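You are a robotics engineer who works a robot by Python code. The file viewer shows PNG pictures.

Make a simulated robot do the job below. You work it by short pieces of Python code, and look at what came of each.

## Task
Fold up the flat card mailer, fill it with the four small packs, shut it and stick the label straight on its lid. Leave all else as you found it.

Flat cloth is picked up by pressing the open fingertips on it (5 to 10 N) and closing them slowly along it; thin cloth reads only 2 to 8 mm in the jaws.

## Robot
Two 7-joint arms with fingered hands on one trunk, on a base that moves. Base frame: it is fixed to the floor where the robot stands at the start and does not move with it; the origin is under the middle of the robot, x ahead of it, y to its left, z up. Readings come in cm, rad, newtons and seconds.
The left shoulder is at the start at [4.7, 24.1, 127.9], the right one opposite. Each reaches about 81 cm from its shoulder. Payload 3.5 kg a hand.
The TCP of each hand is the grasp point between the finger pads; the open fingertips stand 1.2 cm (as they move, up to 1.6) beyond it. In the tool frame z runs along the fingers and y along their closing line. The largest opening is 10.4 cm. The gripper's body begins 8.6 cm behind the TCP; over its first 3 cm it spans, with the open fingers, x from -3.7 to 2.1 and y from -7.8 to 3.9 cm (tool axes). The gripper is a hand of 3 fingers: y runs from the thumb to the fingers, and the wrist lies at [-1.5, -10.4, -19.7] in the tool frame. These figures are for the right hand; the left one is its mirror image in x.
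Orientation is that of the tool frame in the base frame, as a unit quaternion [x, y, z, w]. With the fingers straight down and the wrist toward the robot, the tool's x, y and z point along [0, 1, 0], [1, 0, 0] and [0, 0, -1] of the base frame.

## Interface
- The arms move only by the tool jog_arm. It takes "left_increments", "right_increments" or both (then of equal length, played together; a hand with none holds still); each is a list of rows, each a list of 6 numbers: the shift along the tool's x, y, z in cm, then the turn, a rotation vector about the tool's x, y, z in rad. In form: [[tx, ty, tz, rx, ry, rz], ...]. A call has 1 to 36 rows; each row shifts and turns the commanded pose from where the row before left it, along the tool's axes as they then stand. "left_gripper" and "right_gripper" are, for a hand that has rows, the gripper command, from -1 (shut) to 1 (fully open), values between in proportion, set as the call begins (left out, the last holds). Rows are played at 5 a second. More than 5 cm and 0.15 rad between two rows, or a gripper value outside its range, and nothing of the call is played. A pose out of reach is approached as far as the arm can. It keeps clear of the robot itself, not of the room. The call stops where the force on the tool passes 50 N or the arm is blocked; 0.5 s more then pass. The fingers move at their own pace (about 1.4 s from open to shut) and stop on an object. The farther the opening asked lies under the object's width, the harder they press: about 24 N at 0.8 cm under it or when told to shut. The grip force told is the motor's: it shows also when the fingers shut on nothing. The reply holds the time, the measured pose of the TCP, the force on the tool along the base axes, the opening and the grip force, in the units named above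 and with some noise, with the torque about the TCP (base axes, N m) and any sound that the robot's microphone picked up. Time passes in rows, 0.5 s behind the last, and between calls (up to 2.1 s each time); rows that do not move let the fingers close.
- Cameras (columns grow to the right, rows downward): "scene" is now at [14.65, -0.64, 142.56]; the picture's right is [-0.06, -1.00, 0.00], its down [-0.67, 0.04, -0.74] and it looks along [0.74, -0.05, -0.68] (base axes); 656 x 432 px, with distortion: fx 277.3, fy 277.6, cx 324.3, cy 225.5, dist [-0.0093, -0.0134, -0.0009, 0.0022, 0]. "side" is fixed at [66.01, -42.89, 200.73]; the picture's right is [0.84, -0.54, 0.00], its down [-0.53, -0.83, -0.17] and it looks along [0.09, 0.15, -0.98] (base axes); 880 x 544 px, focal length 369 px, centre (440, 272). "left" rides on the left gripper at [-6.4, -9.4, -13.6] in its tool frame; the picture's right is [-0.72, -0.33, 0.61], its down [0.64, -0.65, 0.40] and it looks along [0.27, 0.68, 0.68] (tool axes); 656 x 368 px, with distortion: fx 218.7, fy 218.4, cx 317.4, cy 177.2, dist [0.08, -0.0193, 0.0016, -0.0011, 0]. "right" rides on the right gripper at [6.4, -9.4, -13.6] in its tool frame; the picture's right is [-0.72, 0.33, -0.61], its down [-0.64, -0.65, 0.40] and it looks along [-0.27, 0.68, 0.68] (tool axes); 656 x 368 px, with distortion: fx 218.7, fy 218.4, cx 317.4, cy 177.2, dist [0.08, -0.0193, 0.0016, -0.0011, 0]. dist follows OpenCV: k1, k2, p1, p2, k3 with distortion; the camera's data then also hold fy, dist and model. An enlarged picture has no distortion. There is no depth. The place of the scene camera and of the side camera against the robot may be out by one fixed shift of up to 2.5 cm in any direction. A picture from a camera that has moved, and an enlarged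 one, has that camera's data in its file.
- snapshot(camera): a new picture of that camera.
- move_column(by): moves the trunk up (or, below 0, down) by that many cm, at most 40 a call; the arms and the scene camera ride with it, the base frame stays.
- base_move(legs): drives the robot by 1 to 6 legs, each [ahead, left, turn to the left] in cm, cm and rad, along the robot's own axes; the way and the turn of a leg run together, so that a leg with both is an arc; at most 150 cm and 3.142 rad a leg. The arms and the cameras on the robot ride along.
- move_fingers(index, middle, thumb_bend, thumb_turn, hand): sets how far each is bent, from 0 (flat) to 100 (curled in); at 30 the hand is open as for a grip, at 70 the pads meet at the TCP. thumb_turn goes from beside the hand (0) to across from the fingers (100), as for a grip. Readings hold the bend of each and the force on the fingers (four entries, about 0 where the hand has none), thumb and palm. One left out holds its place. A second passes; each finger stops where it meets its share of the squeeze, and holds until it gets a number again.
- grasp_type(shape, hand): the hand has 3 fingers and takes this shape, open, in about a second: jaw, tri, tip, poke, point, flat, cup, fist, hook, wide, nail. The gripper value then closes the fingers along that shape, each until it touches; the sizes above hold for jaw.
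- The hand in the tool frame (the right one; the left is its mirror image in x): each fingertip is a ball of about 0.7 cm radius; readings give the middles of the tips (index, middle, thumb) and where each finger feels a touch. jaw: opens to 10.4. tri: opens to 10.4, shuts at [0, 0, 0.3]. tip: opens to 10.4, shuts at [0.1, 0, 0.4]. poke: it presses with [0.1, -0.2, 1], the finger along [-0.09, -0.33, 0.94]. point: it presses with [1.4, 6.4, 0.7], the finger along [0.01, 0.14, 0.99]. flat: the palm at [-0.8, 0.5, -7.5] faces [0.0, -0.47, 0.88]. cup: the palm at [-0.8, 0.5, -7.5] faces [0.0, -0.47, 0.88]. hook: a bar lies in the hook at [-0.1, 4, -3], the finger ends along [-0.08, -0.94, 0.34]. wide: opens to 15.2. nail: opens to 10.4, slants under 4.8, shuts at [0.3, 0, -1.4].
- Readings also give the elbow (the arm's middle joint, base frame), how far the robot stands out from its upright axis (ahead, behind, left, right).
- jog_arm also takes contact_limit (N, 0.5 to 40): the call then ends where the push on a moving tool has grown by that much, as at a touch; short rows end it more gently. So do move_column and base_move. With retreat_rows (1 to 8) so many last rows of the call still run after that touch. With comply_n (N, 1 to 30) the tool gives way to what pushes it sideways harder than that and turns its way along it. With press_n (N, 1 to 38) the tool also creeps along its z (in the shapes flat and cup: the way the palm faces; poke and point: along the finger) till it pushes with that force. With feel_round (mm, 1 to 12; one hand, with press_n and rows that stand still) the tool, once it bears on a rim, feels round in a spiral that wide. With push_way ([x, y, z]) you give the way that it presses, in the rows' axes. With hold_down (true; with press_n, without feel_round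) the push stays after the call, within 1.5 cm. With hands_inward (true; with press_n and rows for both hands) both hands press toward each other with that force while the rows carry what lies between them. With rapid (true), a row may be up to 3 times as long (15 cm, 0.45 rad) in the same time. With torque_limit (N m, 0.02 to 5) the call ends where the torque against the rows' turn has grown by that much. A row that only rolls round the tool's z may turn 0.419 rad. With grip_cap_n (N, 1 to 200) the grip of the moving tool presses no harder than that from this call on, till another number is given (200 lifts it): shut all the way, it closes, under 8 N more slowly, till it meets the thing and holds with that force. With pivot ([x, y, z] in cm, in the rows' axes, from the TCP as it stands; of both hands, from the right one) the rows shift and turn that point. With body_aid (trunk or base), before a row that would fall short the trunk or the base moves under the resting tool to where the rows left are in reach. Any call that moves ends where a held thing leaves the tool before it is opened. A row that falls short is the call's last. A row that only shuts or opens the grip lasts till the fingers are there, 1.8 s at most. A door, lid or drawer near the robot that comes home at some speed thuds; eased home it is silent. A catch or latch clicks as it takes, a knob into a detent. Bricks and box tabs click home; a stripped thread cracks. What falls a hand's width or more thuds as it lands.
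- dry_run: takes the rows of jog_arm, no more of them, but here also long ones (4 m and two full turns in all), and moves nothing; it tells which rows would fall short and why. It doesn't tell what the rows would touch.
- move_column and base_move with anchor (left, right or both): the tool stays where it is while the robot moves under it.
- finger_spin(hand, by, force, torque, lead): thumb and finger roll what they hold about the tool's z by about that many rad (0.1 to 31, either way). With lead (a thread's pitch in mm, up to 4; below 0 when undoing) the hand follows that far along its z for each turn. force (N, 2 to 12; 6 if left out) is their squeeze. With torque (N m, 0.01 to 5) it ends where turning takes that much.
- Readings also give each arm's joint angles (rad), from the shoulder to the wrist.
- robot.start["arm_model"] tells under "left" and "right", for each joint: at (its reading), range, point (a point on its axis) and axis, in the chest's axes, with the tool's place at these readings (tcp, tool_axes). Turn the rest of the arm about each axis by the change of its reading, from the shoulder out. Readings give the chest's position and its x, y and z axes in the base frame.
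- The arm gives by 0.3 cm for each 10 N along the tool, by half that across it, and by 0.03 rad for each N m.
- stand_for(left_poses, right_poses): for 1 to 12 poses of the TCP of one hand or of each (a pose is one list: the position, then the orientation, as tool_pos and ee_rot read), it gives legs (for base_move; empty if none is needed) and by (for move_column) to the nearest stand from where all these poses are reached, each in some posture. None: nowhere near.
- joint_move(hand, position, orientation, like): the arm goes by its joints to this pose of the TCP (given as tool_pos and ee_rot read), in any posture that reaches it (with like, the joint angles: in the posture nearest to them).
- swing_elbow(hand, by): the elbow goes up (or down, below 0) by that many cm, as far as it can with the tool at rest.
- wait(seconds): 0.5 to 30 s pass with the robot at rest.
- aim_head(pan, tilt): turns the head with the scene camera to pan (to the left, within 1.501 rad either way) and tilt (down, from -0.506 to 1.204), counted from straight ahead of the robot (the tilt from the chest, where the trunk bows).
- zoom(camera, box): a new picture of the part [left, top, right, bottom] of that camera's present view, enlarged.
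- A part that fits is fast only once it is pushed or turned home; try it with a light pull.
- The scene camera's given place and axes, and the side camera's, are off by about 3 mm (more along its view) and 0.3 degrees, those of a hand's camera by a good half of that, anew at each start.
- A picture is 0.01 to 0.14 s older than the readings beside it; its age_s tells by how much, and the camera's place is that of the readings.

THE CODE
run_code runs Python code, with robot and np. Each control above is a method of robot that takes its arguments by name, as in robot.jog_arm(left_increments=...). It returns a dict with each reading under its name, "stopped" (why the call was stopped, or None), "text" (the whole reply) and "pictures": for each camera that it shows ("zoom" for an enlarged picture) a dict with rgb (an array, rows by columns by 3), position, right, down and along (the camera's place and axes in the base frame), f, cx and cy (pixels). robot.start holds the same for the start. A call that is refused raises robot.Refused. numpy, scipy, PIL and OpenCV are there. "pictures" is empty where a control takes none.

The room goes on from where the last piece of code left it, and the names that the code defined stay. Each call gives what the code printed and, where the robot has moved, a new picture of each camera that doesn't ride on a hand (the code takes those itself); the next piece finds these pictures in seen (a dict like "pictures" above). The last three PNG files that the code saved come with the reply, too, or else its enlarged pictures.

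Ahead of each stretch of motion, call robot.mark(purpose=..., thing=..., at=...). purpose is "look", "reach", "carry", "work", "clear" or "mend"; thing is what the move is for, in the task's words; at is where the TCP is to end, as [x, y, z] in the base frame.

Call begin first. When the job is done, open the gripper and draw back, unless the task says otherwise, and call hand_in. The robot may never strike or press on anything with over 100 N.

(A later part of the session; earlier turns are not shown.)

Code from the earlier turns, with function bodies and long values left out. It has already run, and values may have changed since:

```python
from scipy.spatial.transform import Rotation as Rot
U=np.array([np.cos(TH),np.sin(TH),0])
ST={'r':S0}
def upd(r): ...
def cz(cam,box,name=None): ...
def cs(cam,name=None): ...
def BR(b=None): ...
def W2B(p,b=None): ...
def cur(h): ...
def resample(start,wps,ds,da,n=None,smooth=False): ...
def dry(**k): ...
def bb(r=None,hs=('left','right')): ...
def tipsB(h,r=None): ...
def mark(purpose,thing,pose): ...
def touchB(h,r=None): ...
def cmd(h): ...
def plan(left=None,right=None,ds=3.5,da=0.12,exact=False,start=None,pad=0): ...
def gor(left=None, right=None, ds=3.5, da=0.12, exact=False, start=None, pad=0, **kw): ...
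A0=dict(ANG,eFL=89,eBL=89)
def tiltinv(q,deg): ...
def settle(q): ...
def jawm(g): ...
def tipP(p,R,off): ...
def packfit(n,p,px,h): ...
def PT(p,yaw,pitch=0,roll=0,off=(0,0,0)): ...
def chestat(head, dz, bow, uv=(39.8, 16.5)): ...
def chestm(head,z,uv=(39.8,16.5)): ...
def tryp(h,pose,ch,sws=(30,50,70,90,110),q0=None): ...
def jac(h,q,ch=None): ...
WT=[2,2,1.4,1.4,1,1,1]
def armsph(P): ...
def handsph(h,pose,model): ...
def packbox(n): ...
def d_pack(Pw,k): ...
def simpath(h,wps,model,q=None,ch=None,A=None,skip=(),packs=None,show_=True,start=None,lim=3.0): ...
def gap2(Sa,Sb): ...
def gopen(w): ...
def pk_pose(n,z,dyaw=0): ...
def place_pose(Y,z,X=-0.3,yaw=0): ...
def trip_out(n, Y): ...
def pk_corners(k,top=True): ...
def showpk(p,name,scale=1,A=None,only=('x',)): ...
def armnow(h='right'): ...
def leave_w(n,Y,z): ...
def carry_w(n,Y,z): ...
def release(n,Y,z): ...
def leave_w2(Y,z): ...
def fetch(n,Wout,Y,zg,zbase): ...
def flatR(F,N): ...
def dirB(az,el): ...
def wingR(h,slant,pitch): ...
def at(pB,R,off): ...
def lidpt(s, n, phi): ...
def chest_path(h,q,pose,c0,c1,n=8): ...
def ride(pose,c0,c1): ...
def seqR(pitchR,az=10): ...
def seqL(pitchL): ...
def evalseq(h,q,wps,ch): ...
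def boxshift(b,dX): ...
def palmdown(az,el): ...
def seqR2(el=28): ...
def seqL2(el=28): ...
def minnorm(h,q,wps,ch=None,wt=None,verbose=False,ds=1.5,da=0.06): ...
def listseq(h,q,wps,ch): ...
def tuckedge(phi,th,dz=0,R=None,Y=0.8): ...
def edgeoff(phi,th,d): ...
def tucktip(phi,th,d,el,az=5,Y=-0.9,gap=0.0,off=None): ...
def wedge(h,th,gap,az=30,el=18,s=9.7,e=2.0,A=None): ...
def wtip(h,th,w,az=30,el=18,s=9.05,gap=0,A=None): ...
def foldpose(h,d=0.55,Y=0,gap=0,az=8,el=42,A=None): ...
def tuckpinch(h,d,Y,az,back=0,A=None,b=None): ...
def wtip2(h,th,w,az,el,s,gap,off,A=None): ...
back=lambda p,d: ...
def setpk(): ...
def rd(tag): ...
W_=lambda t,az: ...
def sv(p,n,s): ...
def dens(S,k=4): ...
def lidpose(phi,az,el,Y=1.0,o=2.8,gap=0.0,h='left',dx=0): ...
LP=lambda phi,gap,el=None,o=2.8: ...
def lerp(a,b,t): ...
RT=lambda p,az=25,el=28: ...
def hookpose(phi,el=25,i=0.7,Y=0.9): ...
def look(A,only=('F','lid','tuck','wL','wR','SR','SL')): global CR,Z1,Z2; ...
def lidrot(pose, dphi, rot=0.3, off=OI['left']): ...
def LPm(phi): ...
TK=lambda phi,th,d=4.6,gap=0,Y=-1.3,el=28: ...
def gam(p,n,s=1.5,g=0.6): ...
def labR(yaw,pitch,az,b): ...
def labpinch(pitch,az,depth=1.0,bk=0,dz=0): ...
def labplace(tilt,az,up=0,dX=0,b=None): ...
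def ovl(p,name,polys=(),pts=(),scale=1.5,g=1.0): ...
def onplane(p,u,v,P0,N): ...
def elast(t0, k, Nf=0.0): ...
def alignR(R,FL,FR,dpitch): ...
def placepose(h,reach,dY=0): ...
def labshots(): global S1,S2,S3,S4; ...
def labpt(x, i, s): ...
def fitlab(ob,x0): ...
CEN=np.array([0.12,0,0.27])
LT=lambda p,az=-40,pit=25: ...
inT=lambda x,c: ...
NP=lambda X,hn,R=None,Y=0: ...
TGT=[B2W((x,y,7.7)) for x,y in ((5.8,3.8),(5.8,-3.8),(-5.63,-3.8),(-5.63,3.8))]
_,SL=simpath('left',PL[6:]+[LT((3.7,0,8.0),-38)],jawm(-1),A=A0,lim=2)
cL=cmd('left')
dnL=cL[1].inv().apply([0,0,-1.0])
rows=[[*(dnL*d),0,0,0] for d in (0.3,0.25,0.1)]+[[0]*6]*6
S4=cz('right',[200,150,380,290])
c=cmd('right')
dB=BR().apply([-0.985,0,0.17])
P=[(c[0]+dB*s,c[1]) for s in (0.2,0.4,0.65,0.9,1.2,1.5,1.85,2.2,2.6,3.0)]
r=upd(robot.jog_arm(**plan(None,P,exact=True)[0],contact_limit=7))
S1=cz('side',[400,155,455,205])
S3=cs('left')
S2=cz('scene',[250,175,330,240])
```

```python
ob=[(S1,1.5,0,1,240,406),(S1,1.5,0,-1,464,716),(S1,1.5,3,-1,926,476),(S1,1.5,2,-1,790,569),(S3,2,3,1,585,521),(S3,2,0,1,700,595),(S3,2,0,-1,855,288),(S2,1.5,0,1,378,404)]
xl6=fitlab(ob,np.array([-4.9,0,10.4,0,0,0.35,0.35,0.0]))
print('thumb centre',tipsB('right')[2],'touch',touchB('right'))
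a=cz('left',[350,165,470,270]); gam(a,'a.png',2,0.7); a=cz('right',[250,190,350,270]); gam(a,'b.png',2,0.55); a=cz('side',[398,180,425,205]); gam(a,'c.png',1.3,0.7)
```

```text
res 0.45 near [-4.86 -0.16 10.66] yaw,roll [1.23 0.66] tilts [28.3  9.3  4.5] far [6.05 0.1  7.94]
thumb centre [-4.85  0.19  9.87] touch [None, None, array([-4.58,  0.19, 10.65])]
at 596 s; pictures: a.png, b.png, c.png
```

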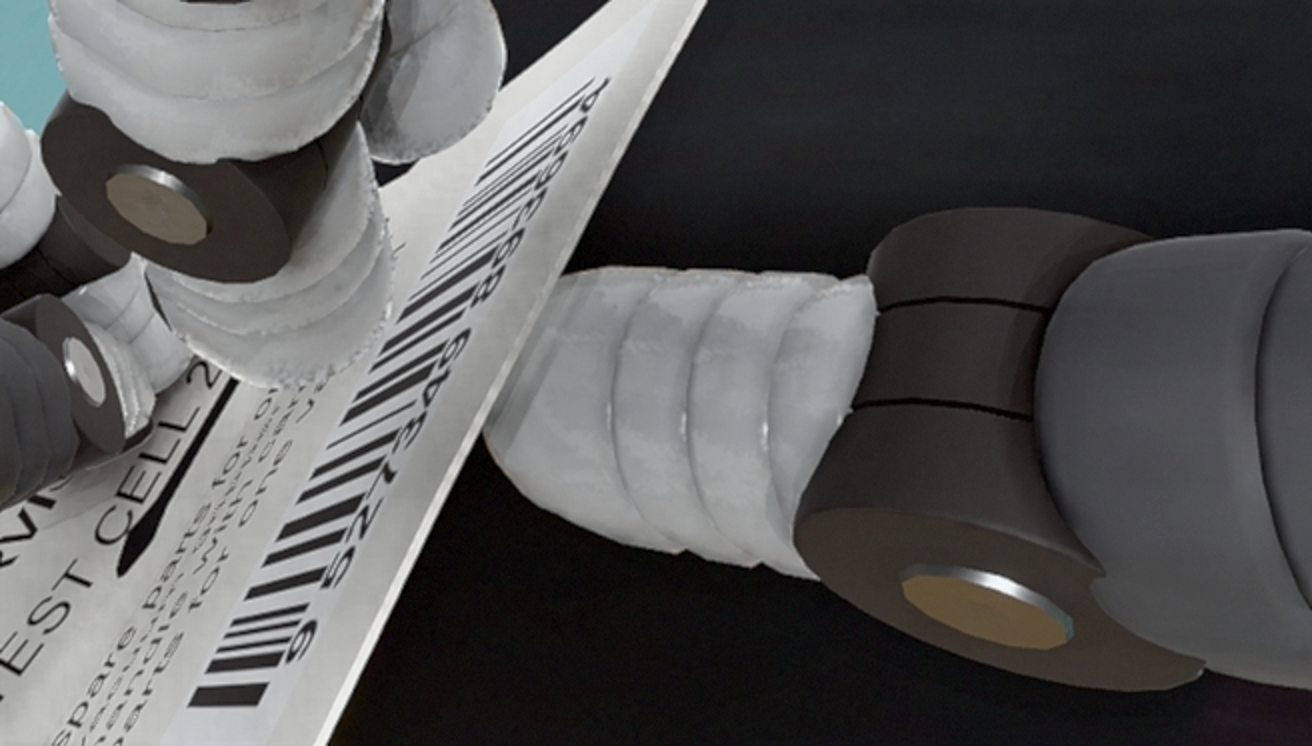

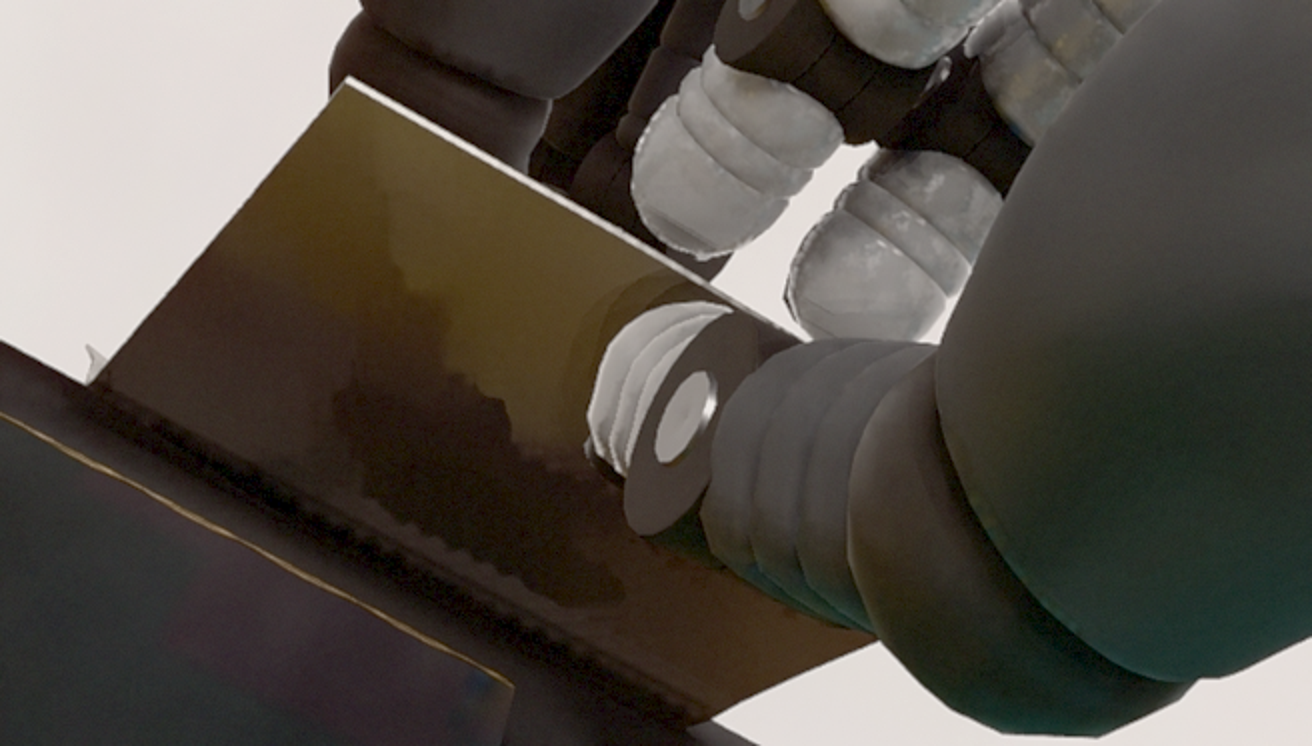

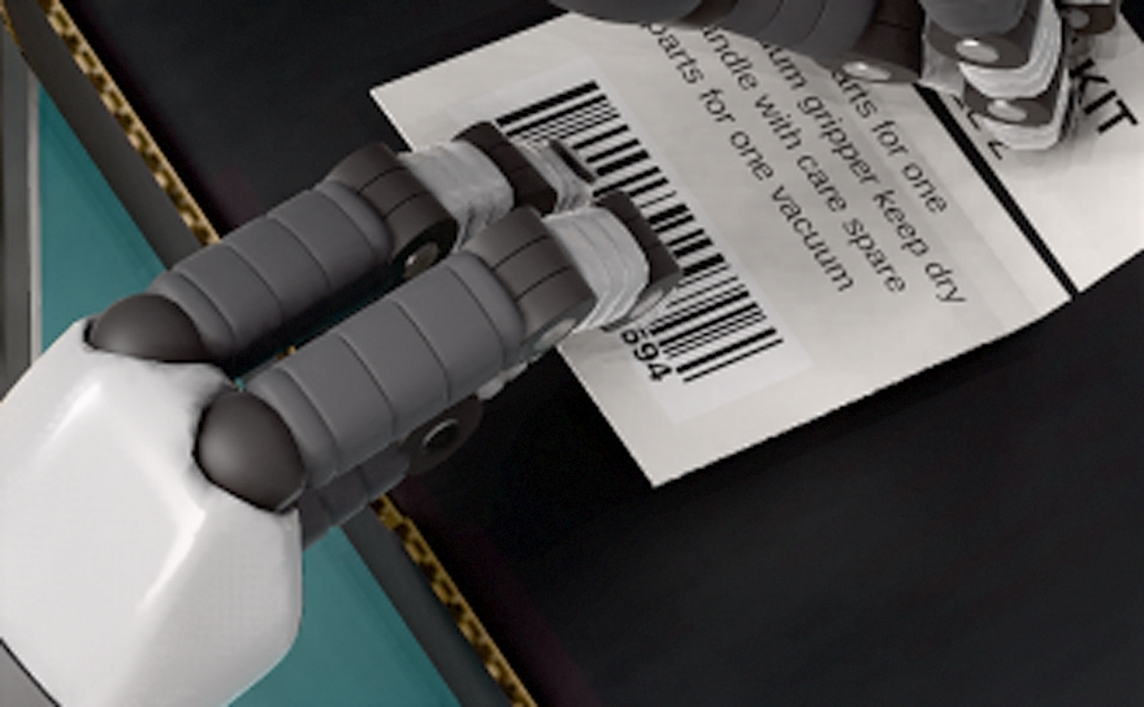

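```python
c=cmd('right'); TH=np.array([0.18,-1.23,0.11]); t0=W2B(c[0]+c[1].apply(TH))
def rollp(dx,ang,dz=0):
    R=BR()*Rot.from_euler('y',ang,degrees=True)*BR().inv()*c[1]; return at(t0+[-dx,0,dz],R,TH)
P=[rollp(*a_) for a_ in ((0.15,3),(0.3,6),(0.5,9),(0.7,12,-0.05),(0.95,14,-0.1),(1.2,16,-0.1),(1.5,17,-0.1),(1.85,18,-0.05),(2.2,18),(2.6,18),(3.0,18,0.1))]
_,SR=simpath('right',P,jawm(gopen(1.3)),A=A0,lim=2); _,SL=simpath('left',[cur('left')],jawm(-1),show_=False)
gs=[gap2([SL[-1]],[handsph('right',p,jawm(gopen(1.3)))[0]])[0] for p in [c]+P]; print(gs)
```

```text
Traceback (most recent call last):
  File "code344", line 5, in <module>
    _,SR=simpath('right',P,jawm(gopen(1.3)),A=A0,lim=2); _,SL=simpath('left',[cur('left')],jawm(-1),show_=False)
         ~~~~~~~^^^^^^^^^^^^^^^^^^^^^^^^^^^^^^^^^^^^^^^
  File "code242", line 16, in simpath
    p,R,P=fk(h,q,ch); poses=resample(start or (p,R),wps,1.5,0.06); o=minnorm(h,q,wps,ch,WT) if start is None else minnorm(h,q,[start]+list(wps),ch,WT)[-len(poses):]
                            ~~~~~~~~^^^^^^^^^^^^^^^^^^^^^^^^^^^^^
  File "code18", line 12, in resample
    ps=[start]+list(wps); L=np.array([max(seglen(a,b,ds,da),1e-6) for a,b in zip(ps[:-1],ps[1:])]); c=np.r_[0,np.cumsum(L)]
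                                          ~~~~~~^^^^^^^^^^^
  File "code18", line 10, in seglen
    def seglen(a,b,ds,da): return max(np.linalg.norm(b[0]-a[0])/ds,(a[1].inv()*b[1]).magnitude()/da)
                                  ~~~^^^^^^^^^^^^^^^^^^^^^^^^^^^^^^^^^^^^^^^^^^^^^^^^^^^^^^^^^^^^^^^
ValueError: The truth value of an array with more than one element is ambiguous. Use a.any() or a.all()
at 596 s; pictures: scene, side
```

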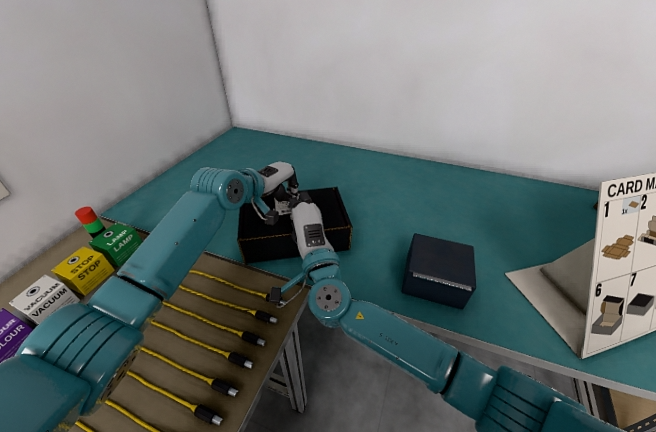

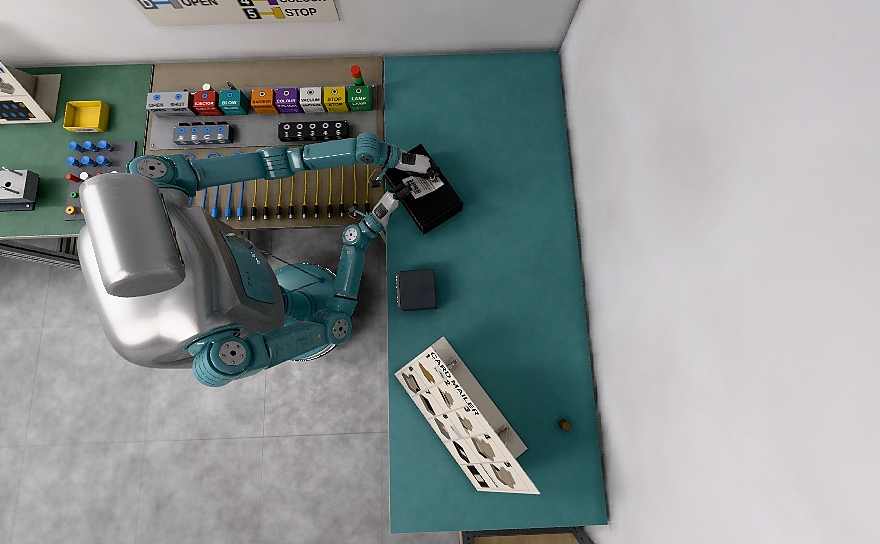

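```python
TH=float(np.arctan2(U[1],U[0])); print(TH,W2B(cur('right')[0]),W2B(cur('left')[0]))
c=cmd('right'); THUMB_R=np.array([0.18,-1.23,0.11]); th0_=W2B(c[0]+c[1].apply(THUMB_R))
def rollp(dx,ang,dz=0):
    R=BR()*Rot.from_euler('y',ang,degrees=True)*BR().inv()*c[1]; return at(th0_+[-dx,0,dz],R,THUMB_R)
P=[rollp(*a_) for a_ in ((0.15,3),(0.3,6),(0.5,9),(0.7,12,-0.05),(0.95,14,-0.1),(1.2,16,-0.1),(1.5,17,-0.1),(1.85,18,-0.05),(2.2,18),(2.6,18),(3.0,18,0.1))]
_,SR=simpath('right',P,jawm(gopen(1.3)),A=A0,lim=2); _,SL=simpath('left',[cur('left')],jawm(-1),show_=False)
gs=[gap2([SL[-1]],[handsph('right',p,jawm(gopen(1.3)))[0]])[0] for p in [c]+P]; print(gs,th0_)
HL,nL=handsph('left',cur('left'),jawm(-1))
for p in (c,P[5]):
    HR,nR=handsph('right',p,jawm(gopen(1.3))); D=np.linalg.norm(HL[:,None,:3]-HR[None,:,:3],axis=2)-HL[:,None,3]-HR[None,:,3]; i,j=np.unravel_index(D.argmin(),D.shape); print(nL[i],W2B(HL[i,:3]).round(1),nR[j],W2B(HR[j,:3]).round(1),D.min().round(1))
```

```text
-0.572941746892907 [-4.45 -0.09 11.02] [3.51 0.02 8.76]
right 7 pts; end q [ 0.79  0.12 -0.96  1.61 -0.67 -0.88  1.3 ] sw 35 elb [48.  3. 90.] board 23.8
     F:0.9@0(thumb3) lid:0.9@0(thumb2) tuck:0.9@0(thumb2)
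[np.float64(1.4), np.float64(1.3), np.float64(1.2), np.float64(1.1), np.float64(1.1), np.float64(1.1), np.float64(1.1), np.float64(1.1), np.float64(1.1), np.float64(1.1), np.float64(1.1), np.float64(1.2)] [-4.96  0.25  9.98]
body15 [-12.4   4.2  17.1] body0 [-12.4  -1.4  15.4] 1.4
body15 [-12.4   4.2  17.1] body0 [-11.9  -1.4  17.1] 1.1
at 596 s; pictures: scene, side
```

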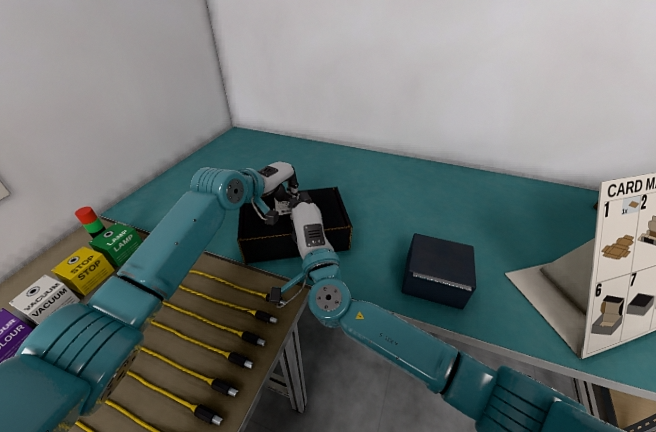

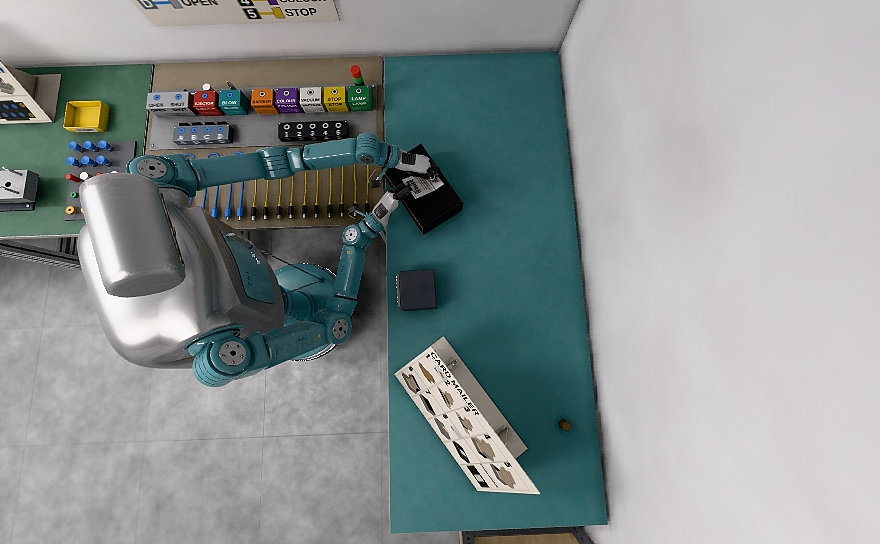

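```python
def rollp(dx,ang,dz=0):
    R=BR()*Rot.from_euler('z',ang*0.3,degrees=True)*Rot.from_euler('y',ang,degrees=True)*BR().inv()*c[1]; return at(th0_+[-dx,0,dz],R,THUMB_R)
P=[rollp(*a_) for a_ in ((0.1,3),(0.25,6),(0.4,9),(0.6,12,-0.05),(0.8,14.5,-0.1),(1.0,16.5,-0.1),(1.25,18,-0.1),(1.5,19,-0.05),(1.8,19.5),(2.15,20),(2.55,20),(3.0,20,0.1))]
gs=[gap2([SL[-1]],[handsph('right',p,jawm(gopen(1.3)))[0]])[0] for p in P]; assert min(gs)>1.1; dry(right=P,exact=True)
mark('clear','label',P[-1])
r=upd(robot.jog_arm(**plan(None,P,exact=True)[0],contact_limit=11)); bb(r); print(tipsB('right'),r['right_fingertips'],r.get('right_touch'))
S1=cz('side',[400,155,455,205]); ovl(S1,'a.png',[TGT]); S3=cs('left'); ovl(S3,'b.png',[TGT],scale=2,g=0.8); S2=cz('scene',[250,175,330,240]); ovl(S2,'c.png',[TGT],g=0.8)
```

```text
12 rows: every row is in reach
right fingertips at the last pose, as now bent (base frame): [[82.1, 1.9, 91.6], [82.6, 0.2, 91.5], [80.7, 1.3, 90.1]]
t 598.6 stopped: None
  >> right joints allow a turn about the tool's z of: [1.047, -5.934]
  L B [ 3.59 -0.11  8.73] F [-2.47  2.83 21.2 ] w 0.01 g 24.1 ff [0.0, 0.1, 0.0, 0.0, 0.1, 0.0] elbT [31.7  51.52 97.6 ]
  R B [-7.08  0.04 10.98] F [0.11 0.5  0.2 ] w 1.32 g 0.1 ff [0.1, 0.1, 0.0, 0.1, 0.1, 0.0] elbT [50.07  1.22 91.49]
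[[-5.93  0.75 11.84]
 [-5.74 -1.07 11.52]
 [-7.89  0.21  9.74]] [[0.64, 1.41, 0.4], [-1.22, 1.31, 0.34], [0.11, -1.46, 0.29]] None
at 599 s; pictures: scene, side, a.png, b.png, c.png
```

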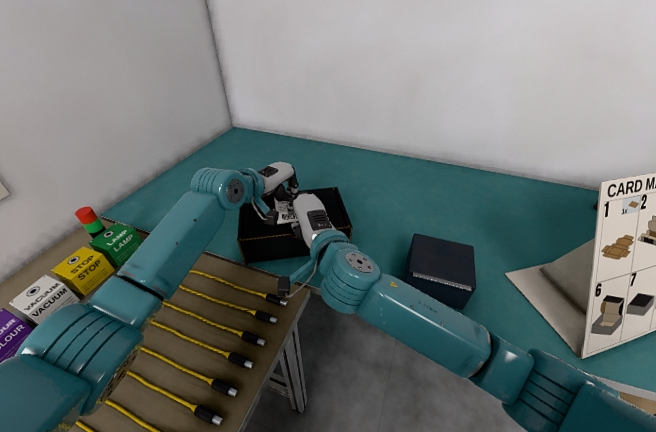

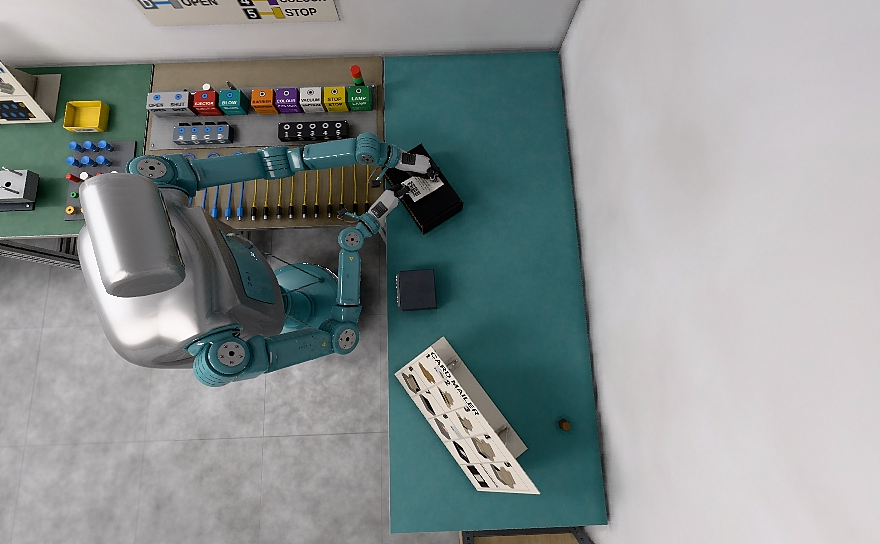

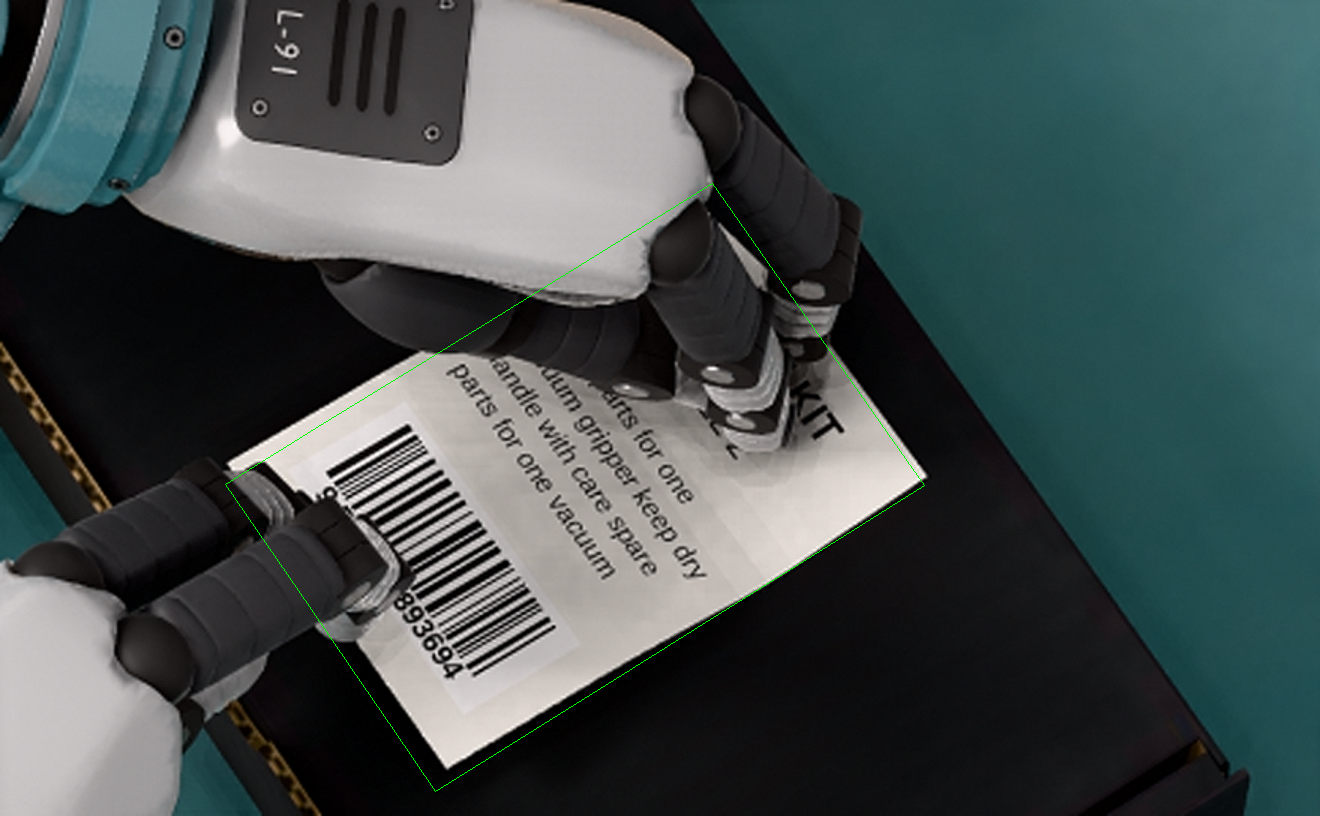

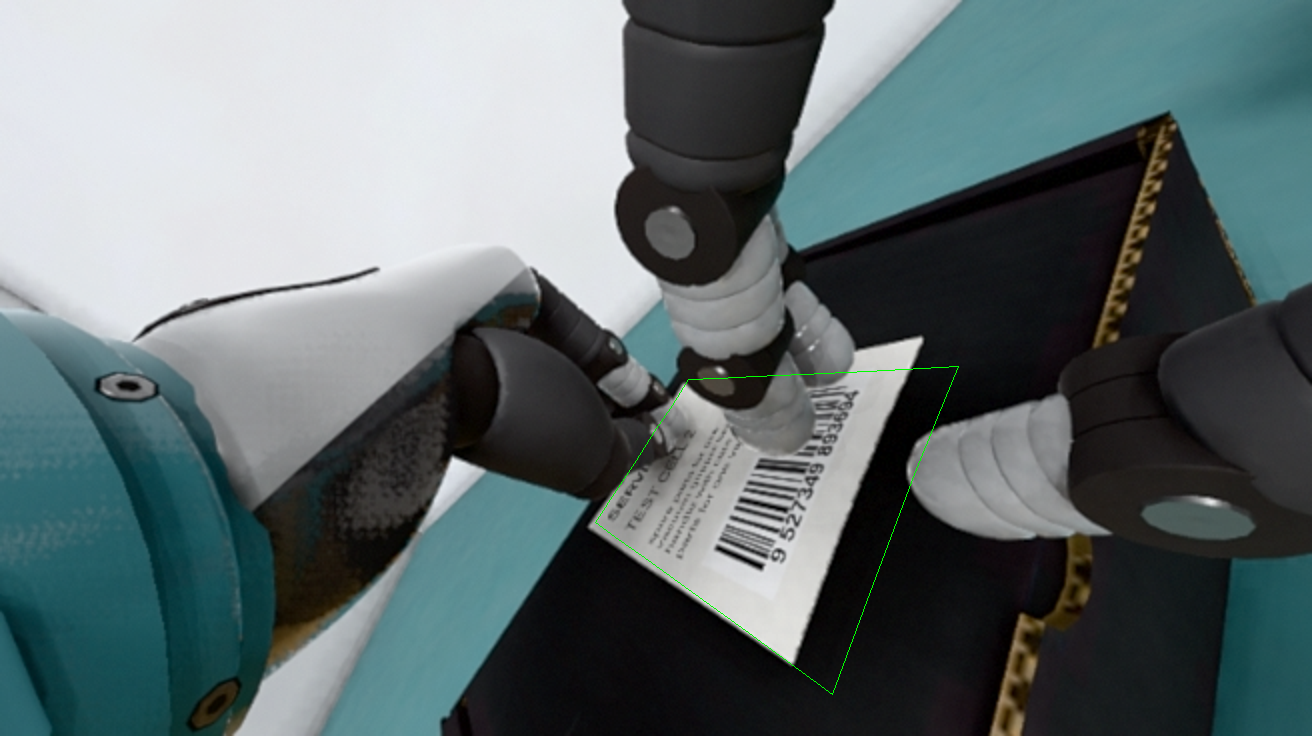

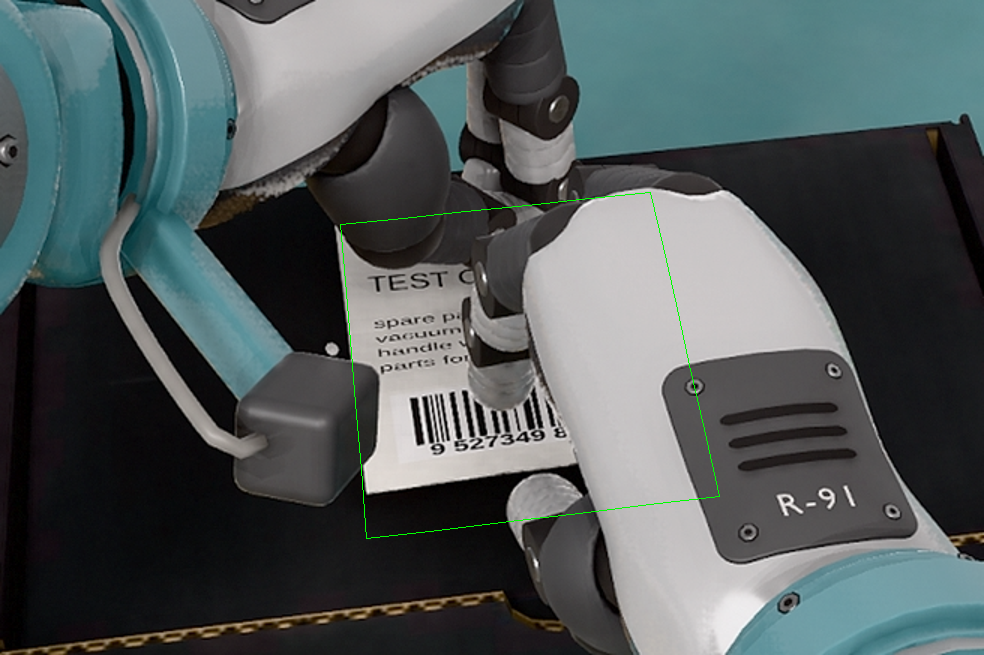

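```python
cR=cmd('right'); cL=cmd('left'); print('L cmd',W2B(cL[0]+cL[1].apply(CEN)),'meas',W2B(cur('left')[0]+cur('left')[1].apply(CEN)),np.degrees((cL[1].inv()*LT((0,0,0),-38)[1]).magnitude()))
Rend=PT((59,27,16),42,50); r1=(cR[0]+BR().apply([-2.2,-0.7,0.5]),cR[1])
PR=resample(cR,[r1],1.2,0.1)+resample(r1,[Rend],2.2,0.08); print(len(PR))
_,SR=simpath('right',PR,jawm(0),A=A0,lim=3); print([gap2([SL[-1]],[handsph('right',p,jawm(0))[0]])[0] for p in [cR]+PR[:5]])
zc=W2B(cL[0]+cL[1].apply(CEN))[2]
def hop(Xa,Xb,zb): return [LT((Xa,0,8.0),-38),LT((Xa,0,8.9),-38),LT((Xa-0.5,0,9.7),-38),LT(((Xa+Xb)/2,0,10.2),-38),LT((Xb+0.5,0,10.0),-38),LT((Xb,0,9.4),-38),LT((Xb,0,8.9),-38),LT((Xb,0,8.45),-38)]+[LT((Xb,0,z),-38) for z in np.linspace(8.45,zb,4)[1:]]
PL=[cL]*2+hop(3.7,0.05,zc-0.05); PL+=[PL[-1]]*3; PR+=[PR[-1]]*(len(PL)-len(PR)); print(len(PL),zc)
print([gap2([handsph('left',a,jawm(-1))[0]],[handsph('right',b_,jawm(0))[0]])[0] for a,b_ in zip(PL,PR)])
```

```text
L cmd [3.69 0.03 6.81] meas [ 3.76 -0.09  8.49] 1.4069890720873788
11
right 14 pts; end q [ 0.59  0.68 -1.01  2.43 -0.58 -1.11  1.14] sw 51 elb [ 48. -15.  92.] board 19.2
     F:2.3@0(thumb0) lid:2.7@0(thumb0) tuck:2.7@0(thumb0) reach:-3.0@13() jlim:0.8@12(q4)
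[np.float64(1.7), np.float64(2.2), np.float64(2.3), np.float64(2.9), np.float64(3.5), np.float64(4.5)]
16 6.809560122224909
[np.float64(2.7), np.float64(2.9), np.float64(2.8), np.float64(3.4), np.float64(4.5), np.float64(5.5), np.float64(6.5), np.float64(7.5), np.float64(8.8), np.float64(10.3), np.float64(12.0), np.float64(12.0), np.float64(12.1), np.float64(12.1), np.float64(12.1), np.float64(12.1)]
at 599 s; pictures: scene, side
```

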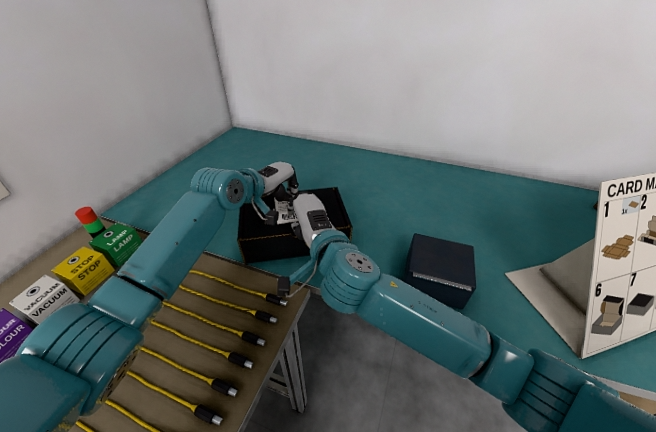

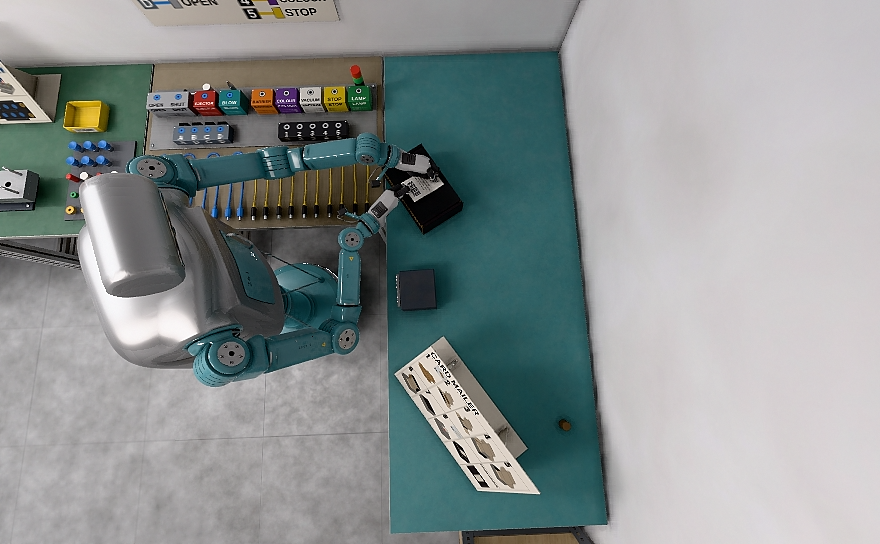

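```python
Rend=PT((62,27,15),40,54)
PR=resample(cR,[r1],1.2,0.1)+resample(r1,[Rend],2.0,0.08)
o=minnorm('right',np.array(ST['r']['right_joint angles']),PR,None,WT); assert max(x[2] for x in o)<0.2 and max(x[0][3] for x in o)<2.42
_,SR=simpath('right',PR,jawm(0),A=A0,lim=3)
PR+=[PR[-1]]*(len(PL)-len(PR)); gs=[gap2([handsph('left',a,jawm(-1))[0]],[handsph('right',b_,jawm(0))[0]])[0] for a,b_ in zip(PL,PR)]; assert min(gs)>2 and len(PR)==len(PL)
mark('work','label',LT((0.05,0,8.5),-38))
r=gor(PL,PR,exact=True,right_gripper=0); print(tipsB('left'),tipsB('right'))
S1=cz('side',[400,155,455,205]); ovl(S1,'a.png',[TGT]); S4=cs('right'); gam(S4,'b.png',2,0.7); S2=cz('scene',[250,175,330,240]); ovl(S2,'c.png',[TGT],g=0.8)
```

```text
right 14 pts; end q [ 0.55  0.71 -0.98  2.37 -0.67 -1.03  1.23] sw 52 elb [ 48. -16.  92.] board 19.3
     F:2.3@0(thumb0) lid:2.6@0(thumb0) tuck:2.6@0(thumb0) jlim:1.5@13(q4)
t 602.5 stopped: None
  >> left joints allow a turn about the tool's z of: [0.873, -1.745]
  >> right joints allow a turn about the tool's z of: [1.396, -1.92]
  L B [-0.1  -0.12  8.5 ] F [-2.06  3.52 21.2 ] w 0.01 g 23.9 ff [0.0, 0.0, 0.0, 0.1, 0.1, 0.1] elbT [29.21 53.04 95.79]
  R B [-21.88 -11.8   14.78] F [-0.7   0.21 -0.1 ] w 4.96 g 0.0 ff [0.0, 0.1, 0.0, 0.1, 0.1, 0.0] elbT [ 47.73 -15.35  91.69]
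[[-0.11 -1.06  8.3 ]
 [ 0.55  0.49  8.37]
 [-0.05 -0.13  8.55]] [[-19.69 -10.91  17.18]
 [-19.51 -12.63  17.22]
 [-23.59 -11.97  11.82]]
at 603 s; pictures: scene, side, a.png, b.png, c.png
```

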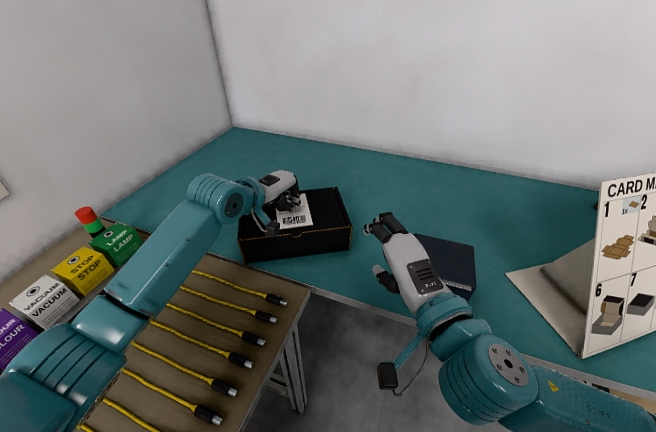

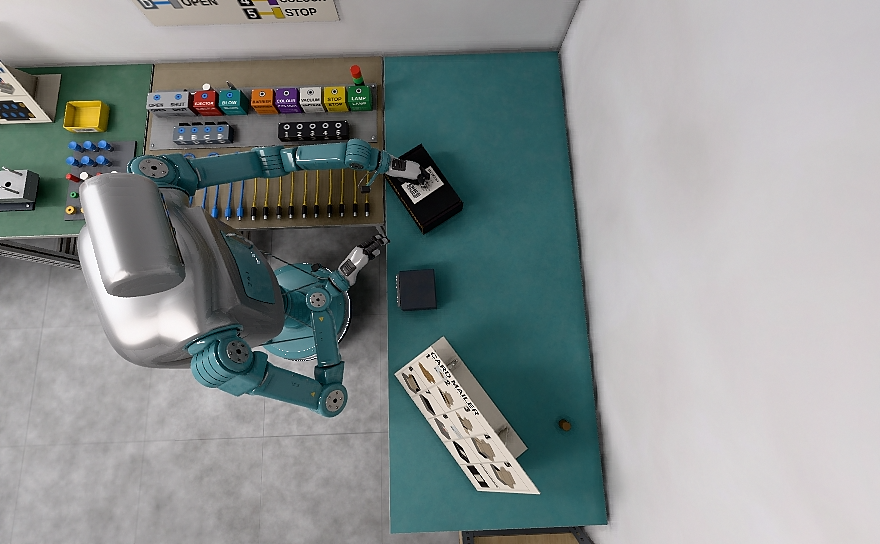

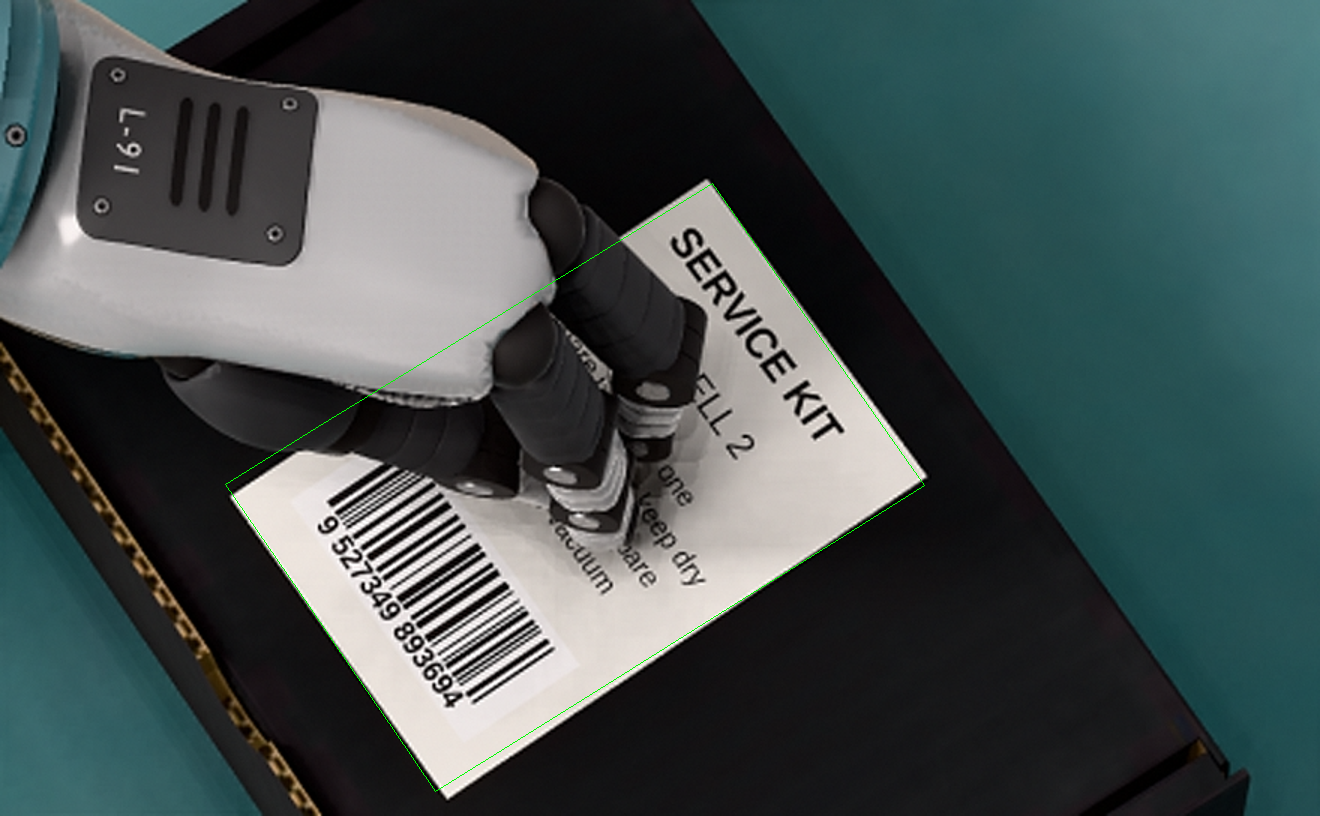

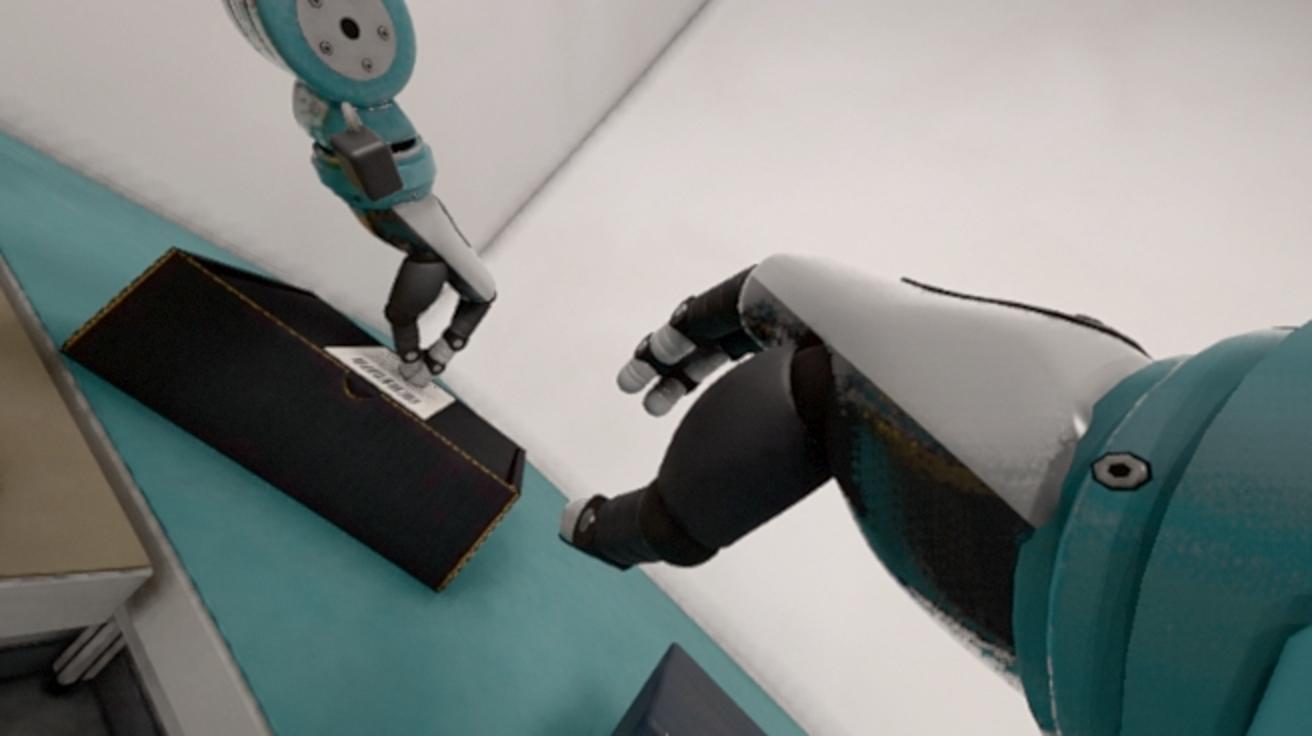

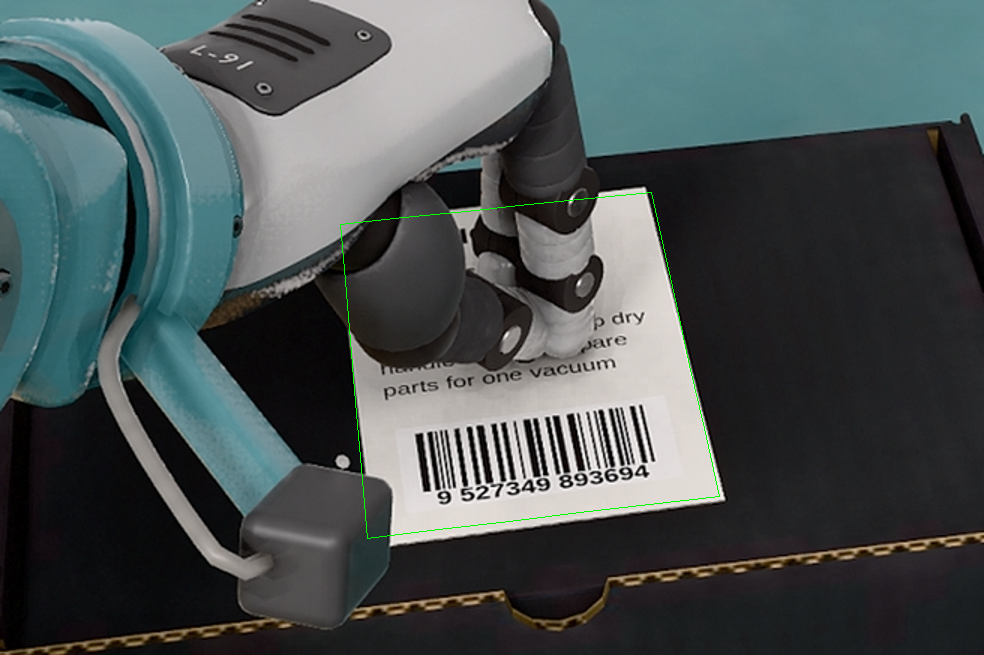

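```python
PL=hop(0.05,-3.55,zc-0.15); PL+=[PL[-1]]*3
simpath('left',PL[1:7],jawm(-1),A=A0,lim=2)
mark('work','label',LT((-3.55,0,8.4),-38))
r=gor(PL,exact=True); print(tipsB('left'))
S1=cz('side',[400,155,455,205]); ovl(S1,'a.png',[TGT]); S4=cz('right',[140,140,260,230]); gam(S4,'b.png',2,0.7)
```

```text
left 4 pts; end q [ 0.94  0.23 -0.65  1.48  0.5  -0.89  0.14] sw 34 elb [27. 53. 94.] board 56.9
     F:1.6@3(thumb3) lid:0.2@3(thumb0) tuck:1.6@3(thumb2)
t 605.4 stopped: None
  >> left joints allow a turn about the tool's z of: [1.396, -2.094]
  L B [-3.73 -0.05  8.44] F [-1.76  3.92 19.6 ] w 0.01 g 23.9 ff [0.0, 0.0, 0.0, 0.0, 0.0, 0.1] elbT [26.58 53.17 94.08]
  R B [-21.87 -11.8   14.74] F [-0.2 -0.1  0. ] w 4.96 g 0.1 ff [0.0, 0.0, 0.1, 0.1, 0.0, 0.0] elbT [ 47.36 -15.36  91.74]
[[-3.74 -0.99  8.24]
 [-3.08  0.56  8.32]
 [-3.68 -0.06  8.49]]
at 605 s; pictures: scene, side, a.png, b.png
```

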